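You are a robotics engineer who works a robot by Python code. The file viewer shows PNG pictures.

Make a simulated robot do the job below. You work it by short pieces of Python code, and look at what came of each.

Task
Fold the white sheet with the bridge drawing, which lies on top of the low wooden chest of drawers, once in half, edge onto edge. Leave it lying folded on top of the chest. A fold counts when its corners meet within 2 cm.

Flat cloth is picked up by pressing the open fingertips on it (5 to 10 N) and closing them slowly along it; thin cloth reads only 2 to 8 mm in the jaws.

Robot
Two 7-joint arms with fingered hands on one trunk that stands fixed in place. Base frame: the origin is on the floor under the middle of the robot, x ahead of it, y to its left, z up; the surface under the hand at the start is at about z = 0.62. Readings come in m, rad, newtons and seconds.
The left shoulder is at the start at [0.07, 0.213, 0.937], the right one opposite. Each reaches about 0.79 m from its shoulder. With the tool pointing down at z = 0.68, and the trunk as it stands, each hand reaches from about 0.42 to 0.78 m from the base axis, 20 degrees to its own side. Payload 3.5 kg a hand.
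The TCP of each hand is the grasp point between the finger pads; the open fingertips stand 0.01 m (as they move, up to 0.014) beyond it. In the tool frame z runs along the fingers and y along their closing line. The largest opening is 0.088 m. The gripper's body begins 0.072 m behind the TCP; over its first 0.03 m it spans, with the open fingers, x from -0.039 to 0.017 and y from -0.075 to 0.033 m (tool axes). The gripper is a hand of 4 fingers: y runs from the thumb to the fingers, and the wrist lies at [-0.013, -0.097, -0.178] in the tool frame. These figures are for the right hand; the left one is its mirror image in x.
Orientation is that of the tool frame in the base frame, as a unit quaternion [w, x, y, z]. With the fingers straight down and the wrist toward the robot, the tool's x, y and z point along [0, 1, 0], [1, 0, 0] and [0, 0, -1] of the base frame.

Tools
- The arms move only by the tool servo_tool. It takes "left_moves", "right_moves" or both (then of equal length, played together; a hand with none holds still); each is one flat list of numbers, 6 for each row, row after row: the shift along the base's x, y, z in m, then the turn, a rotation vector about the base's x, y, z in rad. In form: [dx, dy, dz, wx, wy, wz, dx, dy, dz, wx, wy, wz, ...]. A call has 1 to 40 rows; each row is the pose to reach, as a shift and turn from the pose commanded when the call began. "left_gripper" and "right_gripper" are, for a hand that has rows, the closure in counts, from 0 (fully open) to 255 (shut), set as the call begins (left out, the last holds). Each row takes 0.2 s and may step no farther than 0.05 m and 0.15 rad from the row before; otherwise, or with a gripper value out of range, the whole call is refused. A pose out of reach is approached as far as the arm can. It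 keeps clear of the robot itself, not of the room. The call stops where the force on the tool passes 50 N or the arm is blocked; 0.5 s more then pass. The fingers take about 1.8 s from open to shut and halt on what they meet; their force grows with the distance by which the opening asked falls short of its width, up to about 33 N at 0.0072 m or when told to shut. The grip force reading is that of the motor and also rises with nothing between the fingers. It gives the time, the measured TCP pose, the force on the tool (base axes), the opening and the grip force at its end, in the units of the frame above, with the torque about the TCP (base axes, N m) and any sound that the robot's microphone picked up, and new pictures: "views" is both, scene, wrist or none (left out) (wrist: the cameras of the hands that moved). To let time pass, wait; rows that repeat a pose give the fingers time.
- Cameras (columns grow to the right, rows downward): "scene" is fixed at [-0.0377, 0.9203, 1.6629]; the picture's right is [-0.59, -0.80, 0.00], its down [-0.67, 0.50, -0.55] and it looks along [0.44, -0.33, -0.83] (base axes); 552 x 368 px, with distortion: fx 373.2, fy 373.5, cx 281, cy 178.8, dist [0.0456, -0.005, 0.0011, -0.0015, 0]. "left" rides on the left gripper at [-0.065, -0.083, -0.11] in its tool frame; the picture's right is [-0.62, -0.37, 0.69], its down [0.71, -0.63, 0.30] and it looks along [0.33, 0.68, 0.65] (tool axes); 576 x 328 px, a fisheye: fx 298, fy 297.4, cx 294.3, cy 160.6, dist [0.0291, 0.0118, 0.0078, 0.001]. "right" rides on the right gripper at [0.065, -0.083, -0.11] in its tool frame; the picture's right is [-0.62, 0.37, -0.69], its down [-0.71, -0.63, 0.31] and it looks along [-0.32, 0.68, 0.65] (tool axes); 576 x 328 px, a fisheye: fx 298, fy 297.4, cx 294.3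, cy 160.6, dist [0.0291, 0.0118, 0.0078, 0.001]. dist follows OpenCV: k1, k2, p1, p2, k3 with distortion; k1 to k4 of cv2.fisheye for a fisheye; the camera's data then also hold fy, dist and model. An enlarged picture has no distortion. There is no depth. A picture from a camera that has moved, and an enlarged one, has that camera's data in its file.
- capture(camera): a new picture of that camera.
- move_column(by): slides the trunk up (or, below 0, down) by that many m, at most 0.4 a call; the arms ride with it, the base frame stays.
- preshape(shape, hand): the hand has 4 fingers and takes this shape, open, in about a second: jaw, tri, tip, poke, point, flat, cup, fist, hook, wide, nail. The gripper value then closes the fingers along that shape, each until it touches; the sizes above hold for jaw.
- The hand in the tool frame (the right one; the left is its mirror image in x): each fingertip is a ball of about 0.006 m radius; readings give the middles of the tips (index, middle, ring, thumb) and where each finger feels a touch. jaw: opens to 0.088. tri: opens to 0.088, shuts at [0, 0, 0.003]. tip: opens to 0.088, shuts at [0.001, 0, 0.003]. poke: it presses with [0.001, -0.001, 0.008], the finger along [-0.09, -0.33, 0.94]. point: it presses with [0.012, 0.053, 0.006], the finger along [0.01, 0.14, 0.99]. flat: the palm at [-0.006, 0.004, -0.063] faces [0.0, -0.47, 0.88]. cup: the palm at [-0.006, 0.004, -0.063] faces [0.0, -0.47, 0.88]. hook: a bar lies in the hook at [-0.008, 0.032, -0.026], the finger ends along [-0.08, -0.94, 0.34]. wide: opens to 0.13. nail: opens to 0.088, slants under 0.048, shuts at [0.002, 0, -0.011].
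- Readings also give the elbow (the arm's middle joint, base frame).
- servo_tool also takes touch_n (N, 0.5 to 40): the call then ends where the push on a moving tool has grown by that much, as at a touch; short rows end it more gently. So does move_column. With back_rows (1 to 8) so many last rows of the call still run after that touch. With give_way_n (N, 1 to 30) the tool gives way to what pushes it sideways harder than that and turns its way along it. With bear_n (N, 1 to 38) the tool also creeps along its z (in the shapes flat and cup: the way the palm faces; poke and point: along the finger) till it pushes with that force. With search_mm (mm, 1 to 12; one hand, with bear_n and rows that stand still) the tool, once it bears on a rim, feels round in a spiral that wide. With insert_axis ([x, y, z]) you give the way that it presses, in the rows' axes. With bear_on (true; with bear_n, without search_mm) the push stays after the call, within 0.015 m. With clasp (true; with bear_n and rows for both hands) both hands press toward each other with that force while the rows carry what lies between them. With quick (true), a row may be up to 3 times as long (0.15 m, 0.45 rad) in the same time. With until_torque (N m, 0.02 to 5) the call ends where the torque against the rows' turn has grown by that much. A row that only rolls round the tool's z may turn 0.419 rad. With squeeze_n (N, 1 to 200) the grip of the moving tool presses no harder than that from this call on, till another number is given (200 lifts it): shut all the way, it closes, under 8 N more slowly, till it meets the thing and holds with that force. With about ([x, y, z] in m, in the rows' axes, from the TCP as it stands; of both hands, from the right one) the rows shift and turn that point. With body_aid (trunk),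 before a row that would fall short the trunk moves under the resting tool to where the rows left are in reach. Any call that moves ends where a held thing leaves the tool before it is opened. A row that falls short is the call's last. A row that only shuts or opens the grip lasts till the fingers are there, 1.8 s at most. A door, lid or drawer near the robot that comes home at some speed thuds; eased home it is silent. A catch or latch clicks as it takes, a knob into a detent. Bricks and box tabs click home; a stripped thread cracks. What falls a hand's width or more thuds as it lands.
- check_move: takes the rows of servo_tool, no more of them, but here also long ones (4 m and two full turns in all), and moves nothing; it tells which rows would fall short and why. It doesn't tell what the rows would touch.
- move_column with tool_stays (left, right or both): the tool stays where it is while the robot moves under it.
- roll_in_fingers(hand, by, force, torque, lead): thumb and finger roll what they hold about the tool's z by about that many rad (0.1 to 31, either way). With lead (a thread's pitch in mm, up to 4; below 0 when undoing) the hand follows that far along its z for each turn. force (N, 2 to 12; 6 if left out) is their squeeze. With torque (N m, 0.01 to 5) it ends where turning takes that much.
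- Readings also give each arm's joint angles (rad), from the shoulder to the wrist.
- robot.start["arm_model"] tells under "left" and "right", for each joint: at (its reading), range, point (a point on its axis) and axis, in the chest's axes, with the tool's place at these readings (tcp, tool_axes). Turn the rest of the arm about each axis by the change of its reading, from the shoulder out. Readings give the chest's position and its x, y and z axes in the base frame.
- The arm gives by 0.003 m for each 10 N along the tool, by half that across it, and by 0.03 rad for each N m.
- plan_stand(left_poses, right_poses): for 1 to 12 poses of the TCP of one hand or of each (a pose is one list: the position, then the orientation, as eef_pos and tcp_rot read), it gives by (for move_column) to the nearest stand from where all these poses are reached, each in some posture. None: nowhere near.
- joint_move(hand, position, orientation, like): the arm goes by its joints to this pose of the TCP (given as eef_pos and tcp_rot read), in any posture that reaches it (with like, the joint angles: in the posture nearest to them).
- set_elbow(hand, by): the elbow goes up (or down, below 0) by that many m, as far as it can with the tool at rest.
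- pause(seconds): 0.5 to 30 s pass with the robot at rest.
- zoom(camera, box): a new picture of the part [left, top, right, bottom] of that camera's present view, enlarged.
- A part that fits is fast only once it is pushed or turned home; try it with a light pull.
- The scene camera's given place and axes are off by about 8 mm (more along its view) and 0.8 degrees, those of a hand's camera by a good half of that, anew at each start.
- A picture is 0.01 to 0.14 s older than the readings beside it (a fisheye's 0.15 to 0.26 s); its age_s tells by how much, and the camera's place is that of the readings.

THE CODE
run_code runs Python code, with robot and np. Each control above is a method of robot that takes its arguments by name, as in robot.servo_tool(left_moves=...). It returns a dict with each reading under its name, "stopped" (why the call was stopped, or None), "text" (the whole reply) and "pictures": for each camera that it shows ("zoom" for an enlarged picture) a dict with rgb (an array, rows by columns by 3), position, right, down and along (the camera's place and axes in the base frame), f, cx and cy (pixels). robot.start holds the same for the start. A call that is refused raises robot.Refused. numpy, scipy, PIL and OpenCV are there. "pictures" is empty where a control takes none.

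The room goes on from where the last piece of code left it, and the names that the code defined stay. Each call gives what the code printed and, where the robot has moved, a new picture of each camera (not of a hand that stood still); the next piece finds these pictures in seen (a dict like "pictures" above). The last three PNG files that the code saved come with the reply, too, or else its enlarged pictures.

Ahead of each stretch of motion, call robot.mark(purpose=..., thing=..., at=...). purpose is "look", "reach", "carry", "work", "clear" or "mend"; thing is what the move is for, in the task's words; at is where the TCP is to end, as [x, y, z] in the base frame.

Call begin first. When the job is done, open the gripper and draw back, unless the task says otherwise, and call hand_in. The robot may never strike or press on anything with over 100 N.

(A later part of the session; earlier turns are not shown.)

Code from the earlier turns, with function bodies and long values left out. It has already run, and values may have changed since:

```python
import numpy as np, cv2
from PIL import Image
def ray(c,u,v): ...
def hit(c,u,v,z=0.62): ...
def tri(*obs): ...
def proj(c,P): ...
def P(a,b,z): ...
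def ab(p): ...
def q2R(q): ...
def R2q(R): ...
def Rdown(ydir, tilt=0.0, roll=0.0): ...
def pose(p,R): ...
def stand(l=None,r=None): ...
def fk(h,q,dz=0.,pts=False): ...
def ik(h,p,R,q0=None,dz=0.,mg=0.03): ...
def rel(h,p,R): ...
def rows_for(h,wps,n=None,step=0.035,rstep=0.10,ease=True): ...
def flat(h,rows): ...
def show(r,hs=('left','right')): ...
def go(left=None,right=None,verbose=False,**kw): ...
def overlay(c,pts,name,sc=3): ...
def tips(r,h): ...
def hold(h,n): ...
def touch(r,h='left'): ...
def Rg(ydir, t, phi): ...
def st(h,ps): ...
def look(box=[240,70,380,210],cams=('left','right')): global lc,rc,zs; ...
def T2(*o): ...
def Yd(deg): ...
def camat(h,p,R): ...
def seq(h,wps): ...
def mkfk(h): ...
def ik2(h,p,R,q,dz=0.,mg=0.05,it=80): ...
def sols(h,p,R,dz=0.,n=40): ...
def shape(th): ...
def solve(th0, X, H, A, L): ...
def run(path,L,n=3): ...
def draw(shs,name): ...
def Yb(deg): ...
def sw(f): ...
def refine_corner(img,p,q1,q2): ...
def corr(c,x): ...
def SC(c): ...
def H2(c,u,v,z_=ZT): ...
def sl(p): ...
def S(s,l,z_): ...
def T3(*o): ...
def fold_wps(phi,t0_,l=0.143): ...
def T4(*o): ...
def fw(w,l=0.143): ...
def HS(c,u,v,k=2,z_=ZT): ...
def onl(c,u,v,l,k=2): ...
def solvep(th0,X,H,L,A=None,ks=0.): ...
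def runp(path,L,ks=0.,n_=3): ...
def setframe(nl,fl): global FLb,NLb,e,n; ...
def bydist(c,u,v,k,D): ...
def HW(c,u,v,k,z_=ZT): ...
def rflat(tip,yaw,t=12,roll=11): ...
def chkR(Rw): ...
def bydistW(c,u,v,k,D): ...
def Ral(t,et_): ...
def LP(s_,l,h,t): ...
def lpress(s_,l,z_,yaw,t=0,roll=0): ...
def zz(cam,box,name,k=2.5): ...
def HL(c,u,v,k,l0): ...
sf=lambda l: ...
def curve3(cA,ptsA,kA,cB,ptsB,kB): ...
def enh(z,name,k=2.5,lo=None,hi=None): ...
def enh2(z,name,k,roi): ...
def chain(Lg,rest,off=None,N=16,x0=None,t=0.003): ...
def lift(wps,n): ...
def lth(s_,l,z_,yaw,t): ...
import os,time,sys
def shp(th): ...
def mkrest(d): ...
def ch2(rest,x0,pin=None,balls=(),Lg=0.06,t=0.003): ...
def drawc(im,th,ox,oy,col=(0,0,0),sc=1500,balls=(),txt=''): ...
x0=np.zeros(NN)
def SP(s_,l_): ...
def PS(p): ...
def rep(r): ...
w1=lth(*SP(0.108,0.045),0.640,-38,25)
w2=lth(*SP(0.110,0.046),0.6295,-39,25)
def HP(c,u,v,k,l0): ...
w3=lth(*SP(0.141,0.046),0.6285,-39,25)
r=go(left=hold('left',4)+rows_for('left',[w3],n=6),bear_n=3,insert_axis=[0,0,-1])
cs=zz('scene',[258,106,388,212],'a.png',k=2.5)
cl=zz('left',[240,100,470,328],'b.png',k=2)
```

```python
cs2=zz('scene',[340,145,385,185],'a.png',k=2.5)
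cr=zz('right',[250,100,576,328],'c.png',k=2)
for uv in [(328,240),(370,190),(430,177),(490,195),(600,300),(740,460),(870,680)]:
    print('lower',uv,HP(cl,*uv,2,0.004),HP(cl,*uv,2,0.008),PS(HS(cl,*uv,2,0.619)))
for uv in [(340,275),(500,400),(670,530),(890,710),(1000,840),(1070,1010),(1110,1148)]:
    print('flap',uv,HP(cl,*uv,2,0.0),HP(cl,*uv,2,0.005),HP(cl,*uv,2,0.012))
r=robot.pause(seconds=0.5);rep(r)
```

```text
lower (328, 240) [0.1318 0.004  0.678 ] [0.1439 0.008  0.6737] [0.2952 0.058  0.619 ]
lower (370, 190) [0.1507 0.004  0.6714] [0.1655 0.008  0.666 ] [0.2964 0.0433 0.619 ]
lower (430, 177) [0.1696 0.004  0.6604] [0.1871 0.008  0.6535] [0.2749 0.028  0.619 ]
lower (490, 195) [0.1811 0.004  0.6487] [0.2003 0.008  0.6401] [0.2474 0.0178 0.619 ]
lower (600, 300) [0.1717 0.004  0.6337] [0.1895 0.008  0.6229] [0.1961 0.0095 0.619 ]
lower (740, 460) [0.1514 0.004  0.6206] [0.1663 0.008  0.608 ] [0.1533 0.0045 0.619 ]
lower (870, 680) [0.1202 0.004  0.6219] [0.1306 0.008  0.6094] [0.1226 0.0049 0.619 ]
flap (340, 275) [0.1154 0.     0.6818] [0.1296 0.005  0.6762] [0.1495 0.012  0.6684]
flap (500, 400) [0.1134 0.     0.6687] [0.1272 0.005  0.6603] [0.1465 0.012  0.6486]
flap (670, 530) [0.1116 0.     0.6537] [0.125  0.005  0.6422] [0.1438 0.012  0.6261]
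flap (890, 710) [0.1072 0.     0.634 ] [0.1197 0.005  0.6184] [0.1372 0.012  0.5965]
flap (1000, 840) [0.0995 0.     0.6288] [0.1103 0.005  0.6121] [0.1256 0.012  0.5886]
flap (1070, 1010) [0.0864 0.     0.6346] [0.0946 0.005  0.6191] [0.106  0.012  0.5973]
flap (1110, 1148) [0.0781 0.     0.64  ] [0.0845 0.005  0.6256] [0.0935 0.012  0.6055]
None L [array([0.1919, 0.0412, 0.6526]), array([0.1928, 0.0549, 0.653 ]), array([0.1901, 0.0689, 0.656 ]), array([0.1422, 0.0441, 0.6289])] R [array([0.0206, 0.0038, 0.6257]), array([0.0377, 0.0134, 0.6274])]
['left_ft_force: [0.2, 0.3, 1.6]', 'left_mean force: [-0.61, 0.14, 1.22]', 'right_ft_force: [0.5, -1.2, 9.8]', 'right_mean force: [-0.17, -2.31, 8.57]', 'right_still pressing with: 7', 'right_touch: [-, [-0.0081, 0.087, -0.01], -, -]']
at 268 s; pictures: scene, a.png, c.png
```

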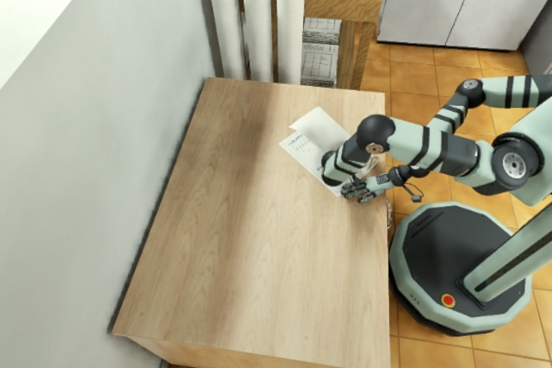

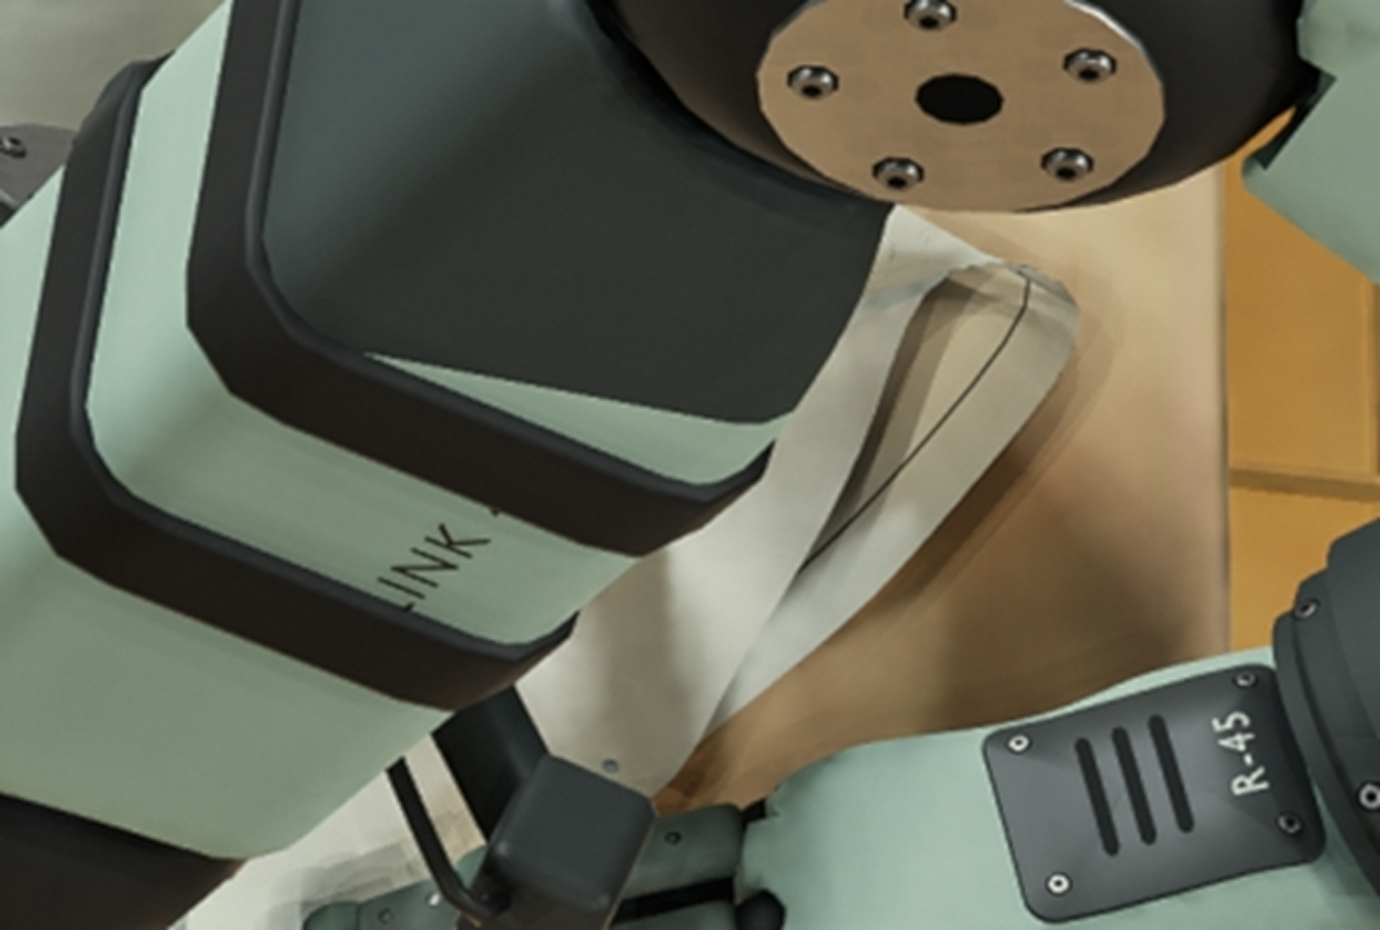

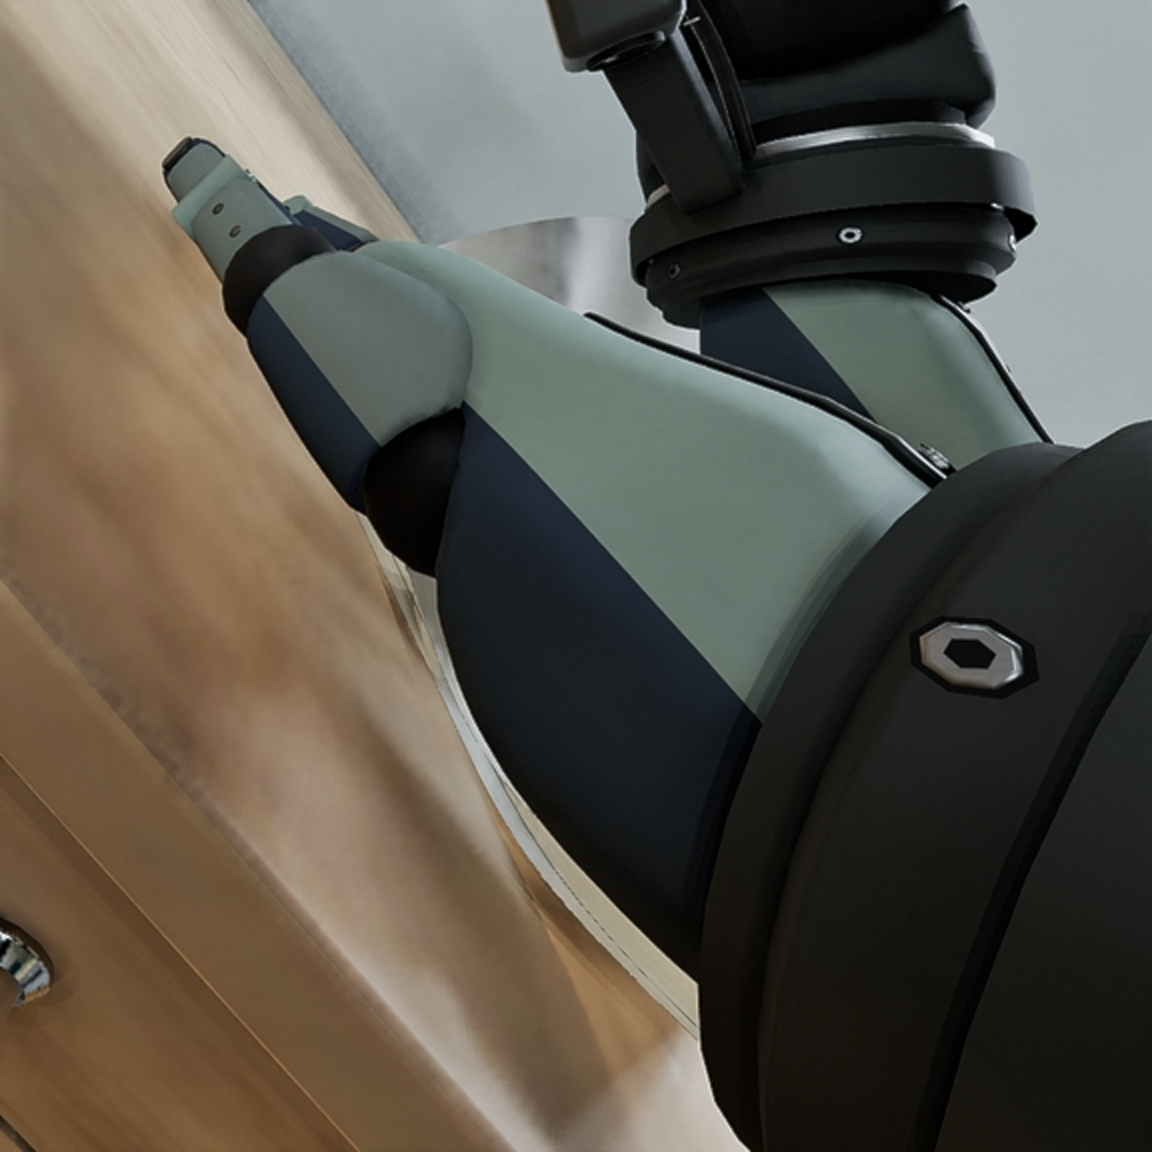

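```python
w=[lth(*SP(0.129,0.046),0.632,-39,25),lth(*SP(0.112,0.05),0.642,-39,23),lth(*SP(0.09,0.062),0.668,-39,18)]
robot.mark(purpose='mend',thing='white sheet: let the flap settle',at=list(w[-1][0]))
r=lift(w,11);rep(r)
cs=zz('scene',[258,106,388,212],'a.png',k=2.5)
cl=zz('left',[240,100,470,328],'b.png',k=2)
cl2=zz('left',[0,0,576,328],'c.png',k=2)
```

```text
t 271.4 stopped: None
left ab [0.1148 0.0297 0.6795] F [0.1, 0.3, 0.0] w 0.0438 g 0.0 q [2.161, 0.67, -0.326, 1.606, -1.045, -0.74, -1.557]
None L [array([0.1415, 0.0601, 0.6849]), array([0.1425, 0.0738, 0.6851]), array([0.1402, 0.0879, 0.6884]), array([0.0888, 0.0631, 0.6686])] R [array([0.0191, 0.0042, 0.6244]), array([0.0371, 0.0142, 0.6256])]
['left_ft_force: [0.1, 0.3, 0.0]', 'right_ft_force: [-1.6, -1.0, 7.6]', 'right_still pressing with: 7']
at 271 s; pictures: scene, left, a.png, b.png, c.png
```

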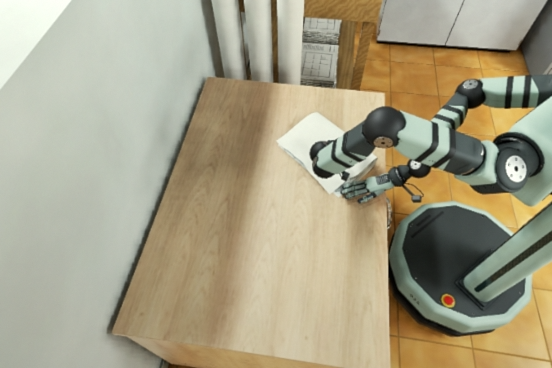

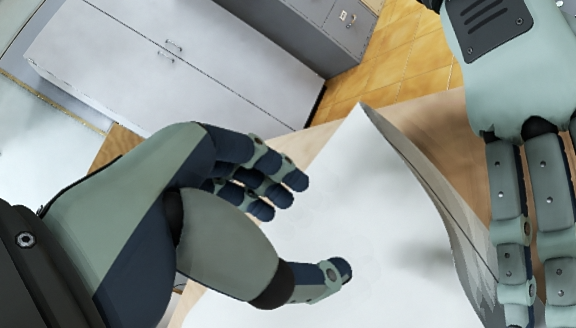

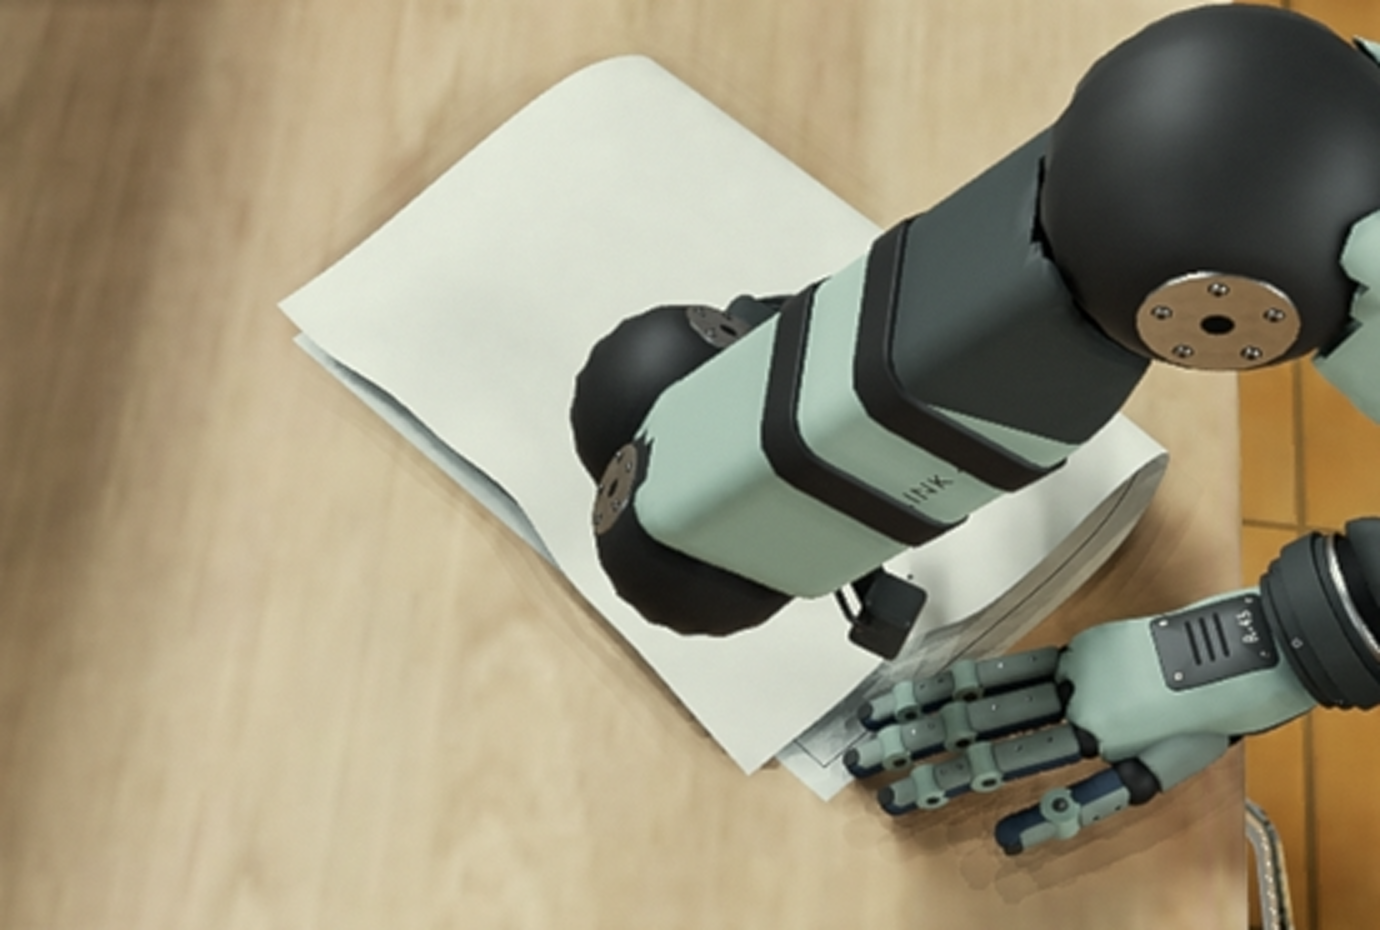

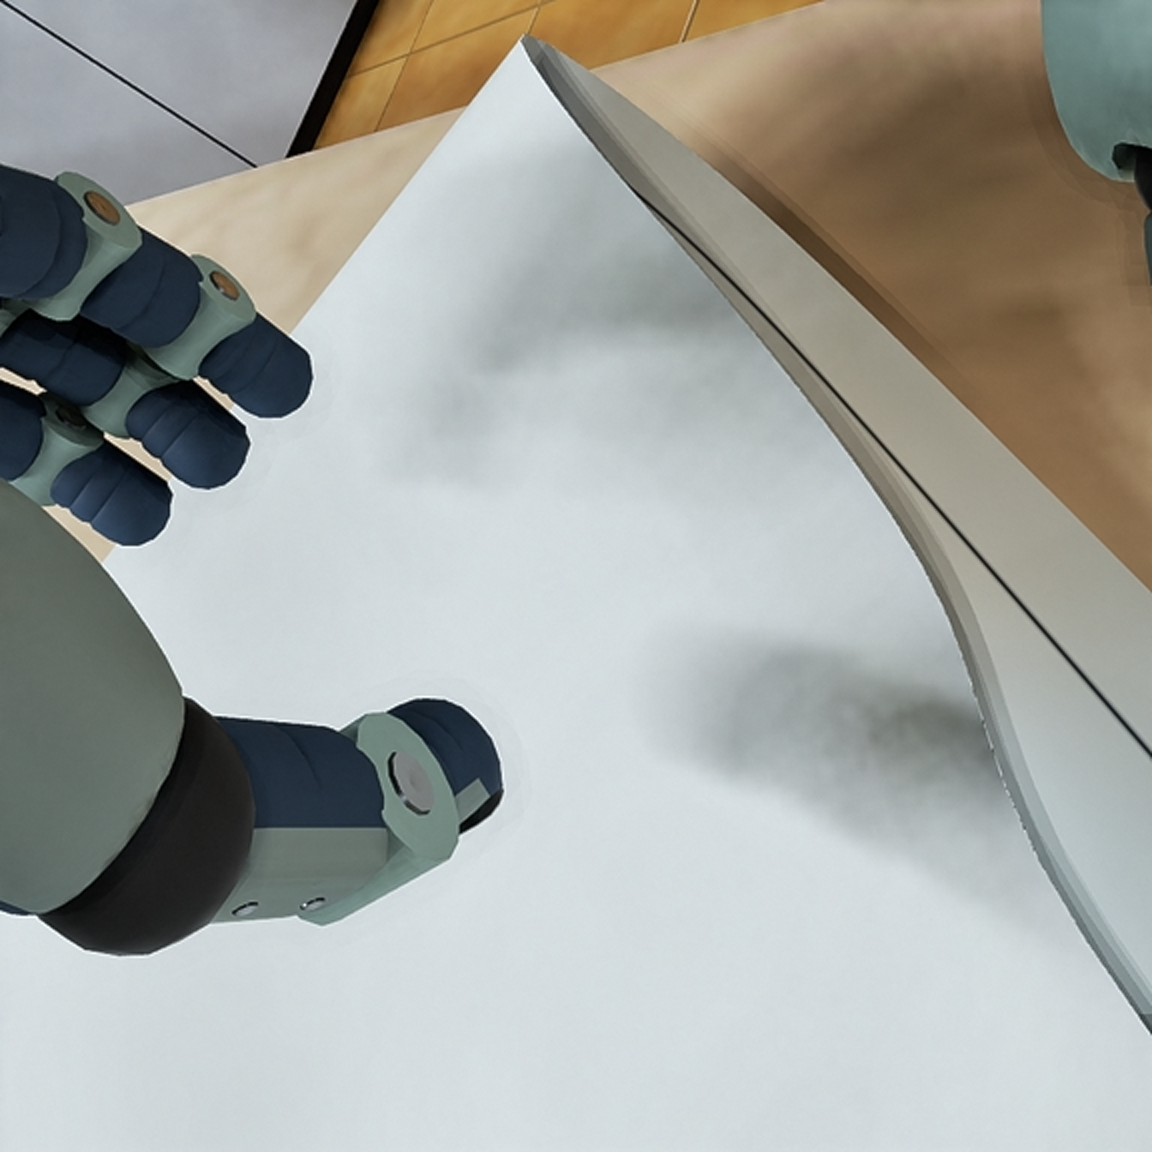

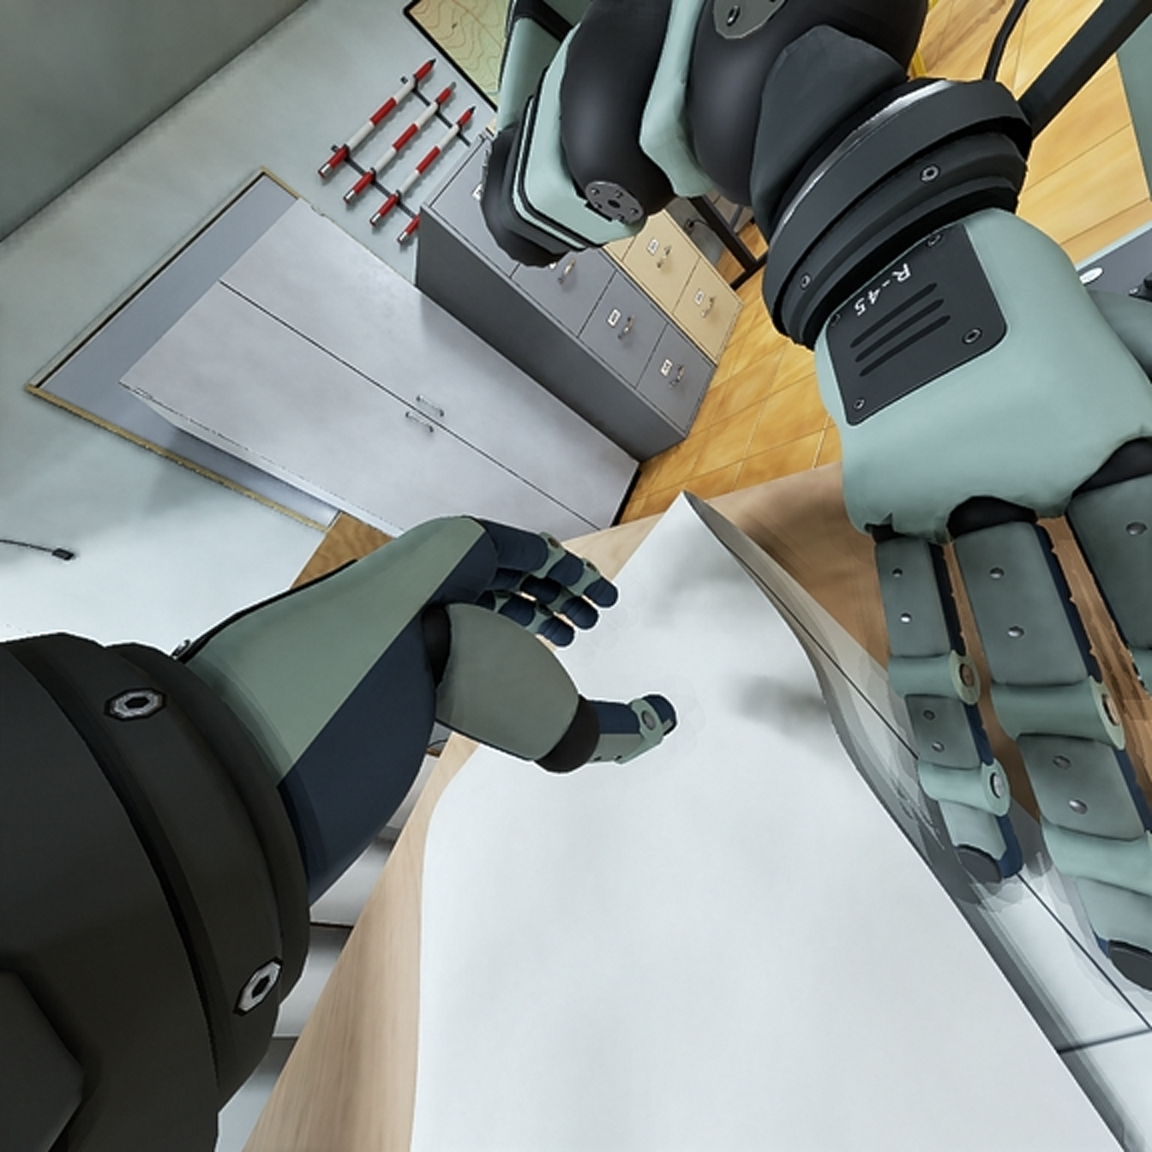

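```python
print('near',PS(HS(SC(cs),828,801,2.5)),PS(HS(SC(cs),750,774,2.5,0.62)),'far',PS(HS(SC(cs),292,341,2.5)),PS(HS(SC(cs),277,305,2.5,0.622)))
print('nose',PS(T4((SC(cs),1168,454,2.5),(cl,527,35,2))[0]))
src=r'''
import numpy as np, scipy.sparse as sp, scipy.linalg as sla
class Sheet:
    def __init__(s,Lg=0.08,rho=0.12,ke=3000.,diag=0,NI=17,NJ=12,yld=np.radians(90),wd=1.0):
        s.NI,s.NJ=NI,NJ;hs=0.42/(NI-1);hl=0.297/(NJ-1);s.hs,s.hl=hs,hl
        s.X0=np.array([[i*hs,j*hl,0] for i in range(NI) for j in range(NJ)]);ix=lambda i,j:i*NJ+j;s.ix=ix
        T=[]
        for i in range(NI-1):
            for j in range(NJ-1):
                a,b,c,d=ix(i,j),ix(i+1,j),ix(i+1,j+1),ix(i,j+1)
                dg=diag if diag<2 else (i+j)%2
                T+=[(a,b,c),(a,c,d)] if dg==0 else [(a,b,d),(b,c,d)]
        s.T=np.array(T);ed={}
        for t in T:
            for k in range(3): ed[(t[k],t[(k+1)%3])]=t[(k+2)%3]
        E=sorted({tuple(sorted(e)) for e in ed});s.E=np.array(E);s.L0=np.linalg.norm(s.X0[s.E[:,0]]-s.X0[s.E[:,1]],axis=1)
        s.H=np.array([(a,b,ed[(a,b)],ed[(b,a)]) for a,b in E if (a,b) in ed and (b,a) in ed])
        le=np.linalg.norm(s.X0[s.H[:,0]]-s.X0[s.H[:,1]],axis=1)
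        s.D=rho*9.81*Lg**3;s.kb=s.D*(le**2/(hs*hl))**wd;s.ke=ke;s.yld=yld
        s.m=np.zeros(NI*NJ);np.add.at(s.m,s.T.ravel(),rho*hs*hl/6)
        s.th0=np.zeros(len(s.H));s.I=np.arange(NI*NJ)//NJ;s.J=np.arange(NI*NJ)%NJ
        s.t=0.002;s.zmin=np.where(s.I>=11,s.t,0.);s.kc=3000.;s.mu=0.3;s.muf=0.8
        s.fix=[s.ix(0,0),s.ix(1,0),s.ix(1,1)];s.pins=[];s.balls=[];s.lam=np.zeros(NI*NJ);s.fc=[]
    def row(s,i,j0=0,j1=99):
        a,b=s.H[:,0],s.H[:,1];return np.where((s.I[a]==i)&(s.I[b]==i)&(np.minimum(s.J[a],s.J[b])>=j0)&(np.minimum(s.J[a],s.J[b])<j1))[0]
    def ang(s,X,grad=False):
        x0,x1,x2,x3=[X[s.H[:,k]] for k in range(4)]
        e=x1-x0;n1=np.cross(e,x2-x0);n2=np.cross(x3-x0,e);le=np.linalg.norm(e,axis=1)
        th=-np.arctan2((np.cross(n1,n2)*e).sum(1)/le,(n1*n2).sum(1))
        if hasattr(s,'thp'): th=th+2*np.pi*np.round((s.thp-th)/(2*np.pi))
        if not grad: return th
        a1=n1/(n1**2).sum(1)[:,None];a2=n2/(n2**2).sum(1)[:,None]
        g2=le[:,None]*a1;g3=le[:,None]*a2
        w2=((x2-x0)*e).sum(1)/le**2;w3=((x3-x0)*e).sum(1)/le**2
        g1=-w2[:,None]*g2-w3[:,None]*g3;g0=-g2-g3-g1
        return th,np.stack([g0,g1,g2,g3],1)
    def closest(s,X,c,tris):
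        A,B,C=[X[s.T[tris,k]] for k in range(3)]
        u=B-A;v=C-A;w=c-A;uu=(u*u).sum(1);uv=(u*v).sum(1);vv=(v*v).sum(1);wu=(w*u).sum(1);wv=(w*v).sum(1);dt=uu*vv-uv*uv
        b1=(vv*wu-uv*wv)/dt;b2=(uu*wv-uv*wu)/dt;Bc=np.c_[1-b1-b2,b1,b2];ins=(Bc>=0).all(1)
        best=np.where(ins,np.linalg.norm(A+b1[:,None]*u+b2[:,None]*v-c,axis=1),9.)
        Vs=[A,B,C]
        for k in range(3):
            p,q=Vs[k],Vs[(k+1)%3];tt=np.clip(((c-p)*(q-p)).sum(1)/((q-p)**2).sum(1),0,1);d=np.linalg.norm(p+tt[:,None]*(q-p)-c,axis=1)
            mk=d<best-1e-12;bb=np.zeros_like(Bc);bb[:,k]=1-tt;bb[:,(k+1)%3]=tt;Bc[mk]=bb[mk];best=np.minimum(best,d)
        return best,Bc
    def terms(s,X,Xp,grad):
        # least-squares terms: (idx[n,k], J[n,k,3], residual[n], weight[n])
        out=[];N=len(X);ar=np.arange(N)
        d=X[s.E[:,1]]-X[s.E[:,0]];L=np.linalg.norm(d,axis=1);u=d/L[:,None]
        out.append((s.E,np.stack([-u,u],1) if grad else None,L-s.L0,np.full(len(L),s.ke)))
        if grad: th,G=s.ang(X,True)
        else: th=s.ang(X);G=None
        out.append((s.H,G,th-s.th0,s.kb))
        ov=np.abs(th)>3.05
        if ov.any(): out.append((s.H[ov],G[ov] if grad else None,th[ov]-3.05*np.sign(th[ov]),s.kb[ov]*200))
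        pen=X[:,2]-s.zmin;mk=pen<0;ez=np.tile([0,0,1.],(mk.sum(),1))[:,None]
        out.append((ar[mk][:,None],ez,pen[mk],np.full(mk.sum(),s.kc)))
        I3=np.eye(3)
        def pt(idx,b,tg,k):
            p=(X[idx]*np.array(b)[:,None]).sum(0)
            out.append((np.tile(idx,(3,1)),np.array(b)[None,:,None]*I3[:,None,:],p-tg,np.array(k)*np.ones(3)))
        for v in s.fix: pt([v],[1.],s.Xf[v],2000.)
        for idx,b,tg,k in s.pins: pt(idx,b,tg,k)
        s._fc=[]
        for bi,(c,rad,trs) in enumerate(s.balls):
            for ly,(tr,rr) in enumerate(trs):
                dd,Bc=s.closest(X,c,tr);mk=np.where(dd<rad+rr)[0]
                if len(mk):
                    idx=s.T[tr[mk]];p=(X[idx]*Bc[mk][:,:,None]).sum(1);nn=(p-c)/dd[mk][:,None]
                    out.append((idx,Bc[mk][:,:,None]*nn[:,None,:],dd[mk]-rad-rr,np.full(len(mk),s.kc/2)))
                    if ly==0: s._fc+=[(bi,idx[k],Bc[mk][k],nn[k],s.kc/2*(rad+rr-dd[mk][k])) for k in range(len(mk))]
        return out
    def energy(s,X,Xp,grad=False):
        N=len(X);tm=s.terms(X,Xp,grad);En=9.81*(s.m*X[:,2]).sum()+0.5*s.prox*((X-Xp)**2).sum()
        for idx,Jc,r,w in tm: En+=0.5*(w*r*r).sum()
        eps=1e-4;uT=(X-Xp)[:,:2];nu=np.sqrt((uT**2).sum(1)+eps**2);En+=(s.mu*s.lam*nu).sum()
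        fr=[]
        for bi,idx,b,nn,lam in s.fc:
            if bi>=len(s.balls): continue
            u=((X-Xp)[idx]*b[:,None]).sum(0)-s.dball[bi];Pm=np.eye(3)-np.outer(nn,nn);u=Pm@u;q=np.sqrt(u@u+eps**2);En+=s.muf*lam*q;fr.append((idx,b,Pm,u,s.muf*lam/q))
        if not grad: return En
        g=s.prox*(X-Xp);g[:,2]+=9.81*s.m;g[:,:2]+=(s.mu*s.lam/nu)[:,None]*uT;g=g.ravel()
        dg=np.full((N,3),s.prox);dg[:,:2]+=(s.mu*s.lam/nu)[:,None]
        R=[];C=[];V=[];Wt=[];rs=[];o=0
        for idx,Jc,r,w in tm:
            if len(r)==0: continue
            n,k=idx.shape;R.append(np.repeat(np.arange(n)+o,3*k));C.append((idx[:,:,None]*3+np.arange(3)).ravel());V.append(np.asarray(Jc).ravel());Wt.append(w);rs.append(r);o+=n
        Jm=sp.csr_matrix((np.concatenate(V),(np.concatenate(R),np.concatenate(C))),shape=(o,3*N));w=np.concatenate(Wt);r=np.concatenate(rs)
        g=g+Jm.T@(w*r);Hm=(Jm.T@sp.diags(w)@Jm).toarray();Hm[np.arange(3*N),np.arange(3*N)]+=dg.ravel()
        # geometric stiffness of stretched edges
        tn=np.maximum(tm[0][2],0)*s.ke/s.L0
        for k in range(3):
            a=s.E[:,0]*3+k;b=s.E[:,1]*3+k
            np.add.at(Hm,(a,a),tn);np.add.at(Hm,(b,b),tn);Hm[a,b]-=tn;Hm[b,a]-=tn
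        for idx,b,Pm,u,kk in fr:
            ii=(idx[:,None]*3+np.arange(3)).ravel();g[ii]+=kk*np.outer(b,u).ravel();Hm[np.ix_(ii,ii)]+=kk*np.kron(np.outer(b,b),Pm)
        return En,g,Hm
    def step(s,it=25,prox=0.02,plastic=True,tol=2e-5):
        s.prox=prox;Xp=s.X.copy();X=s.X.copy();s.thp=s.ang(X)
        if not hasattr(s,'dball'): s.dball=[]
        bw=3*(2*s.NJ+2)+2
        for k in range(it):
            En,g,Hm=s.energy(X,Xp,True)
            n=len(g);ab=np.zeros((bw+1,n))
            for q in range(bw+1): ab[q,:n-q]=np.diagonal(Hm,-q)
            dx=-sla.solveh_banded(ab,g,lower=True,check_finite=False).reshape(-1,3)
            mx=np.abs(dx).max();a=min(1,0.004/mx)
            for ls in range(12):
                if s.energy(X+a*dx,Xp)<En: break
                a*=0.5
            X=X+a*dx
            if mx<tol: break
        s.X=X;s.terms(X,Xp,False);s.fc=s._fc;s.lam=np.minimum(np.maximum(s.zmin-X[:,2],0)*s.kc,0.02)
        s.thp=s.ang(X)
        if plastic:
            d=s.thp-s.th0;s.th0=s.th0+np.sign(d)*np.maximum(np.abs(d)-s.yld,0)
        return np.abs(X-Xp).max()
    def settle(s,n=30,**k):
        for i in range(n):
            if s.step(**k)<5e-5: break
    def init2d(s,x,z):
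        s.X=s.X0.copy();s.X[:,0]=x[s.I];s.X[:,2]=z[s.I];s.Xf=s.X0.copy()
    def off(s):
        f=lambda j:np.round(s.X[s.ix(s.NI-1,j)]-s.X[s.ix(0,j)],4);return f(0),f(s.NJ-1)
    def mat(s,m,l):
        p=np.array([0.21+m,l,0]);d,B=s.closest(s.X0,p,np.arange(len(s.T)));k=d.argmin();return s.T[k],B[k]
'''
open('sheet3d.py','w').write(src);exec(src)
sh=Sheet();x_,z_=shp(ch2(mkrest({8:75}),x0,Lg=0.08)[1]);sh.init2d(x_,z_)
print(np.degrees(sh.ang(sh.X)[sh.row(8)][:2]))
th,G=sh.ang(sh.X,True);dX=np.random.randn(*sh.X.shape)*1e-7
print(np.abs((sh.ang(sh.X+dX)-th)-(G*dX[sh.H]).sum((1,2))).max(),np.abs(sh.ang(sh.X+dX)-th).max())
```

```text
near [ 0.0007 -0.0019  0.618 ] [-0.0135  0.0247  0.62  ] far [-0.0042  0.2935  0.618 ] [0.0015 0.3093 0.622 ]
nose [0.1874 0.0071 0.6609]
[110.7192 110.7192]
2.3486235244114903e-10 3.7023849119167964e-05
at 271 s; pictures: none, as the robot has not moved
```

```python
def render(sh,W=460,Hh=330,txt=''):
    im=np.full((Hh,W,3),235,np.uint8)
    # oblique view from the near/open side + near-edge profile
    d=np.array([0.35,0.7,-0.62]);d/=np.linalg.norm(d);rt=np.cross(d,[0,0,1]);rt/=np.linalg.norm(rt);dn=np.cross(d,rt)
    Pp=np.c_[sh.X@rt,sh.X@dn]*1000+[40,215];dep=(sh.X@d)[sh.T].mean(1)-0.02*(sh.I[sh.T].mean(1)>8)
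    for k in np.argsort(-dep):
        t=sh.T[k];nn=np.cross(sh.X[t[1]]-sh.X[t[0]],sh.X[t[2]]-sh.X[t[0]]);nn/=np.linalg.norm(nn)
        b=abs(nn@np.array([0.4,-0.3,0.866]));c=np.array([255,255,255] if nn@d>0 else [170,200,255])*(0.35+0.65*b)
        cv2.fillConvexPoly(im,Pp[t].astype(np.int32),tuple(map(int,c)));cv2.polylines(im,[Pp[t].astype(np.int32)],True,tuple(map(int,c*0.8)),1)
    for c,rad,_ in sh.balls: cv2.circle(im,(int(c@rt*1000+40),int(c@dn*1000+215)),6,(0,150,0),-1)
    for j,col in ((sh.NJ-1,(0,0,255)),(2,(0,160,0)),(0,(255,0,0))):
        p=sh.X[sh.J==j];pts=np.c_[170+p[:,0]*1100,320-p[:,2]*1100].astype(np.int32);cv2.polylines(im,[pts],False,col,1,cv2.LINE_AA);cv2.circle(im,tuple(pts[8]),3,col,-1)
    for k,tx in enumerate(txt.split('\n')): cv2.putText(im,tx,(4,14+14*k),0,0.42,(0,0,0),1,cv2.LINE_AA)
    return im
def sheetimg(ims,name='a.png',nc=3):
    while len(ims)%nc: ims=ims+[np.full_like(ims[0],255)]
    Image.fromarray(np.vstack([np.hstack(ims[i:i+nc]) for i in range(0,len(ims),nc)])).save(name)
def base(Lg=0.08,r8=75,r7=45,n7=3,**kw):
    sh=Sheet(Lg=Lg,**kw);x_,z_=shp(ch2(mkrest({8:r8}),x0,Lg=Lg)[1]);sh.init2d(x_,np.maximum(z_,0))
    sh.th0[sh.row(8)]=np.radians(r8);sh.th0[sh.row(7,0,n7)]=np.radians(r7);mu=sh.mu;sh.mu=0.02
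    sh.settle(25,prox=0.005,plastic=False);sh.mu=mu;return sh
t0=time.time();ims=[]
for kw in [dict(Lg=0.08,diag=0),dict(Lg=0.08,diag=1),dict(Lg=0.1,diag=0,r8=90,r7=70)]:
    sh=base(**kw);print(kw,sh.off(),sh.X[:,2].max(),sh.X[sh.ix(8,0)],time.time()-t0);ims.append(render(sh,txt=str(kw)))
sheetimg(ims)
```

```text
{'Lg': 0.08, 'diag': 0} (array([-0.0141,  0.0225,  0.002 ]), array([0.0158, 0.0209, 0.0029])) 0.03643329656017984 [0.1911 0.0012 0.0326] 0.44511985778808594
{'Lg': 0.08, 'diag': 1} (array([ 0.0037, -0.0106,  0.0023]), array([-0.0096, -0.0109,  0.002 ])) 0.03936062926451816 [ 0.2033 -0.0006  0.0175] 1.051325798034668
{'Lg': 0.1, 'diag': 0, 'r8': 90, 'r7': 70} (array([-0.0153,  0.0202,  0.002 ]), array([0.0122, 0.0189, 0.0057])) 0.03732509284647985 [0.1912 0.0008 0.0315] 1.519806146621704
at 271 s; pictures: a.png
```

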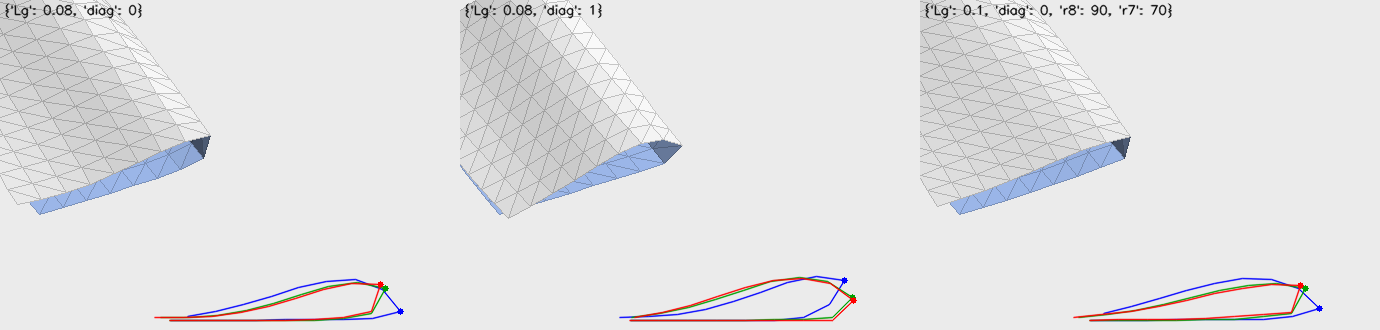

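```python
ims=[]
for kw in [dict(Lg=0.08,diag=0,r7=0),dict(Lg=0.08,diag=0,r7=0,r8=90),dict(Lg=0.1,diag=0,r8=90,r7=0),dict(Lg=0.08,diag=0,r7=0,r8=60),dict(Lg=0.08,diag=0,r7=0,r8=45),dict(Lg=0.06,diag=0,r7=0,r8=45),dict(Lg=0.08,diag=0,r7=0,wd=0),dict(Lg=0.08,diag=2,r7=0),dict(Lg=0.08,diag=2,r7=60),dict(Lg=0.12,diag=0,r7=0,r8=90),dict(Lg=0.12,diag=0,r7=0,r8=110),dict(Lg=0.06,diag=0,r7=0,r8=20)]:
    sh=base(**kw);sh.mu=0.02;sh.settle(40,prox=0.003,plastic=False);print(kw,sh.off(),np.round(sh.X[:,2].max(),4),np.round(sh.X[sh.ix(8,0)],3),np.round(sh.X[sh.ix(8,11)],3));ims.append(render(sh,txt=str(kw)))
sheetimg(ims)
```

```text
{'Lg': 0.08, 'diag': 0, 'r7': 0} (array([-0.0072,  0.0198,  0.002 ]), array([0.0192, 0.0186, 0.0026])) 0.0378 [0.197 0.001 0.033] [0.21  0.297 0.004]
{'Lg': 0.08, 'diag': 0, 'r7': 0, 'r8': 90} (array([-0.005 ,  0.0133,  0.002 ]), array([0.0125, 0.0128, 0.0024])) 0.0307 [0.201 0.001 0.026] [0.21  0.297 0.004]
{'Lg': 0.1, 'diag': 0, 'r8': 90, 'r7': 0} (array([-0.0052,  0.0165,  0.002 ]), array([0.0162, 0.0157, 0.0047])) 0.0405 [0.199 0.001 0.034] [0.21  0.297 0.005]
{'Lg': 0.08, 'diag': 0, 'r7': 0, 'r8': 60} (array([-0.0096,  0.028 ,  0.002 ]), array([0.0279, 0.0256, 0.003 ])) 0.0454 [0.192 0.002 0.039] [0.21  0.297 0.005]
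{'Lg': 0.08, 'diag': 0, 'r7': 0, 'r8': 45} (array([-0.0124,  0.0387,  0.002 ]), array([0.0393, 0.0341, 0.0036])) 0.0533 [0.185 0.004 0.046] [0.21  0.297 0.005]
{'Lg': 0.06, 'diag': 0, 'r7': 0, 'r8': 45} (array([-0.0122,  0.0286,  0.002 ]), array([0.0258, 0.0262, 0.002 ])) 0.0379 [0.19  0.002 0.035] [0.21  0.297 0.004]
{'Lg': 0.08, 'diag': 0, 'r7': 0, 'wd': 0} (array([-0.0093,  0.0241,  0.002 ]), array([0.0218, 0.0224, 0.0036])) 0.0384 [0.195 0.002 0.036] [0.21  0.297 0.003]
{'Lg': 0.08, 'diag': 2, 'r7': 0} (array([ 0.0064, -0.0001,  0.002 ]), array([ 0.0063, -0.0001,  0.002 ])) 0.0396 [0.206 0.    0.018] [0.205 0.297 0.019]
{'Lg': 0.08, 'diag': 2, 'r7': 60} (array([-0.0108,  0.0105,  0.002 ]), array([0.0051, 0.0101, 0.0023])) 0.0404 [ 0.194 -0.     0.026] [0.205 0.297 0.023]
{'Lg': 0.12, 'diag': 0, 'r7': 0, 'r8': 90} (array([0.406 , 0.0054, 0.041 ]), array([0.3906, 0.0021, 0.082 ])) 0.082 [ 0.205 -0.001  0.   ] [0.21  0.296 0.   ]
{'Lg': 0.12, 'diag': 0, 'r7': 0, 'r8': 110} (array([-0.0026,  0.0109,  0.002 ]), array([0.0098, 0.0104, 0.0125])) 0.0349 [0.203 0.001 0.028] [0.21  0.297 0.005]
{'Lg': 0.06, 'diag': 0, 'r7': 0, 'r8': 20} (array([-0.0234,  0.0547,  0.002 ]), array([0.0478, 0.046 , 0.002 ])) 0.047 [0.172 0.005 0.046] [0.21  0.297 0.005]
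at 271 s; pictures: a.png
```

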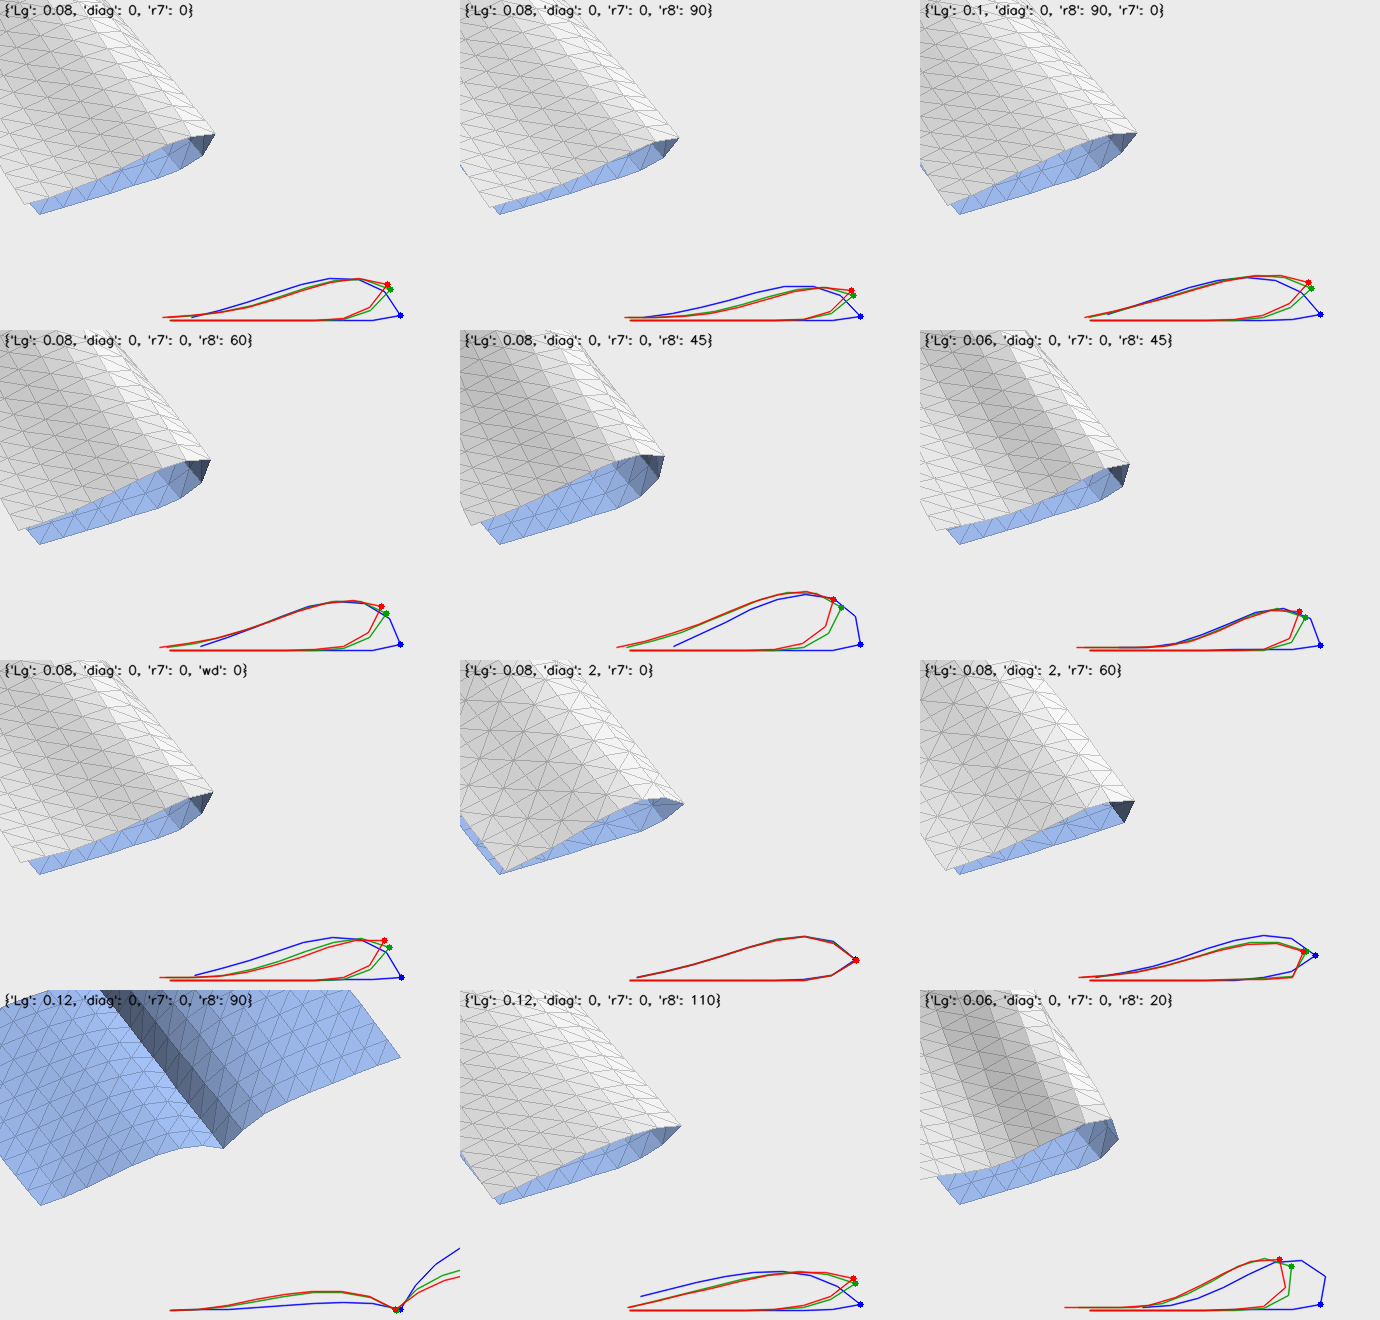

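```python
import copy
def ball(sh,c,rad=0.006):
    ci=sh.I[sh.T].mean(1);fl_=np.where(ci>7)[0];lo=np.where(ci<7)[0]
    return (np.array(c,float),rad,[(fl_,0.001)])
def movb(sh,c1s,n,it=20,**kw):
    c0=[b[0].copy() for b in sh.balls]
    for k in range(1,n+1):
        new=[a+(np.array(b)-a)*k/n for a,b in zip(c0,c1s)]
        sh.dball=[nw-b[0] for nw,b in zip(new,sh.balls)]
        sh.balls=[(nw,b[1],b[2]) for nw,b in zip(new,sh.balls)]
        sh.step(it=it,**kw)
    sh.dball=[np.zeros(3)]*len(sh.balls)
t0=time.time();ims=[]
for kw in [dict(Lg=0.08,r7=0,r8=75),dict(Lg=0.1,r8=90,r7=0),dict(Lg=0.065,r7=0,r8=60),dict(Lg=0.09,r7=45,r8=85)]:
    sh=base(**kw);sh.muf=0.0;sh.mu=0.05;sh.balls=[ball(sh,[0.11,0.046,0.045])]
    for c in ([0.11,0.046,0.0095],[0.128,0.047,0.0095],[0.142,0.044,0.0095]):
        movb(sh,[c],12);sh.settle(10,prox=0.005);print(kw,c,sh.off(),time.time()-t0);ims.append(render(sh,txt=str(kw)+'\n'+str(c)))
sheetimg(ims)
```

```text
{'Lg': 0.08, 'r7': 0, 'r8': 75} [0.11, 0.046, 0.0095] (array([-0.0037,  0.0171,  0.002 ]), array([0.0175, 0.0161, 0.0069])) 0.968242883682251
{'Lg': 0.08, 'r7': 0, 'r8': 75} [0.128, 0.047, 0.0095] (array([-0.0041,  0.0165,  0.002 ]), array([0.017 , 0.0156, 0.0056])) 1.7157871723175049
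{'Lg': 0.08, 'r7': 0, 'r8': 75} [0.142, 0.044, 0.0095] (array([-0.0025,  0.0139,  0.002 ]), array([0.015 , 0.0131, 0.0108])) 2.289609432220459
{'Lg': 0.1, 'r8': 90, 'r7': 0} [0.11, 0.046, 0.0095] (array([-0.003 ,  0.0136,  0.002 ]), array([0.013 , 0.0127, 0.0119])) 3.269524335861206
{'Lg': 0.1, 'r8': 90, 'r7': 0} [0.128, 0.047, 0.0095] (array([-0.0034,  0.0131,  0.002 ]), array([0.0126, 0.0123, 0.0107])) 4.048724174499512
{'Lg': 0.1, 'r8': 90, 'r7': 0} [0.142, 0.044, 0.0095] (array([-0.0022,  0.0111,  0.002 ]), array([0.0113, 0.0101, 0.0163])) 4.593080759048462
{'Lg': 0.065, 'r7': 0, 'r8': 60} [0.11, 0.046, 0.0095] (array([-0.0054,  0.0202,  0.002 ]), array([0.0208, 0.019 , 0.0031])) 5.671478509902954
{'Lg': 0.065, 'r7': 0, 'r8': 60} [0.128, 0.047, 0.0095] (array([-0.0048,  0.0201,  0.002 ]), array([0.0218, 0.0189, 0.0028])) 6.110769748687744
{'Lg': 0.065, 'r7': 0, 'r8': 60} [0.142, 0.044, 0.0095] (array([-0.0036,  0.0164,  0.002 ]), array([0.0177, 0.0156, 0.0059])) 7.052990198135376
{'Lg': 0.09, 'r7': 45, 'r8': 85} [0.11, 0.046, 0.0095] (array([-0.0104,  0.0174,  0.002 ]), array([0.0117, 0.0163, 0.0078])) 7.890789985656738
{'Lg': 0.09, 'r7': 45, 'r8': 85} [0.128, 0.047, 0.0095] (array([-0.008 ,  0.0152,  0.002 ]), array([0.0111, 0.0144, 0.0069])) 8.529498815536499
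{'Lg': 0.09, 'r7': 45, 'r8': 85} [0.142, 0.044, 0.0095] (array([-0.0077,  0.0147,  0.002 ]), array([0.0099, 0.0139, 0.0105])) 9.14531683921814
at 271 s; pictures: a.png
```

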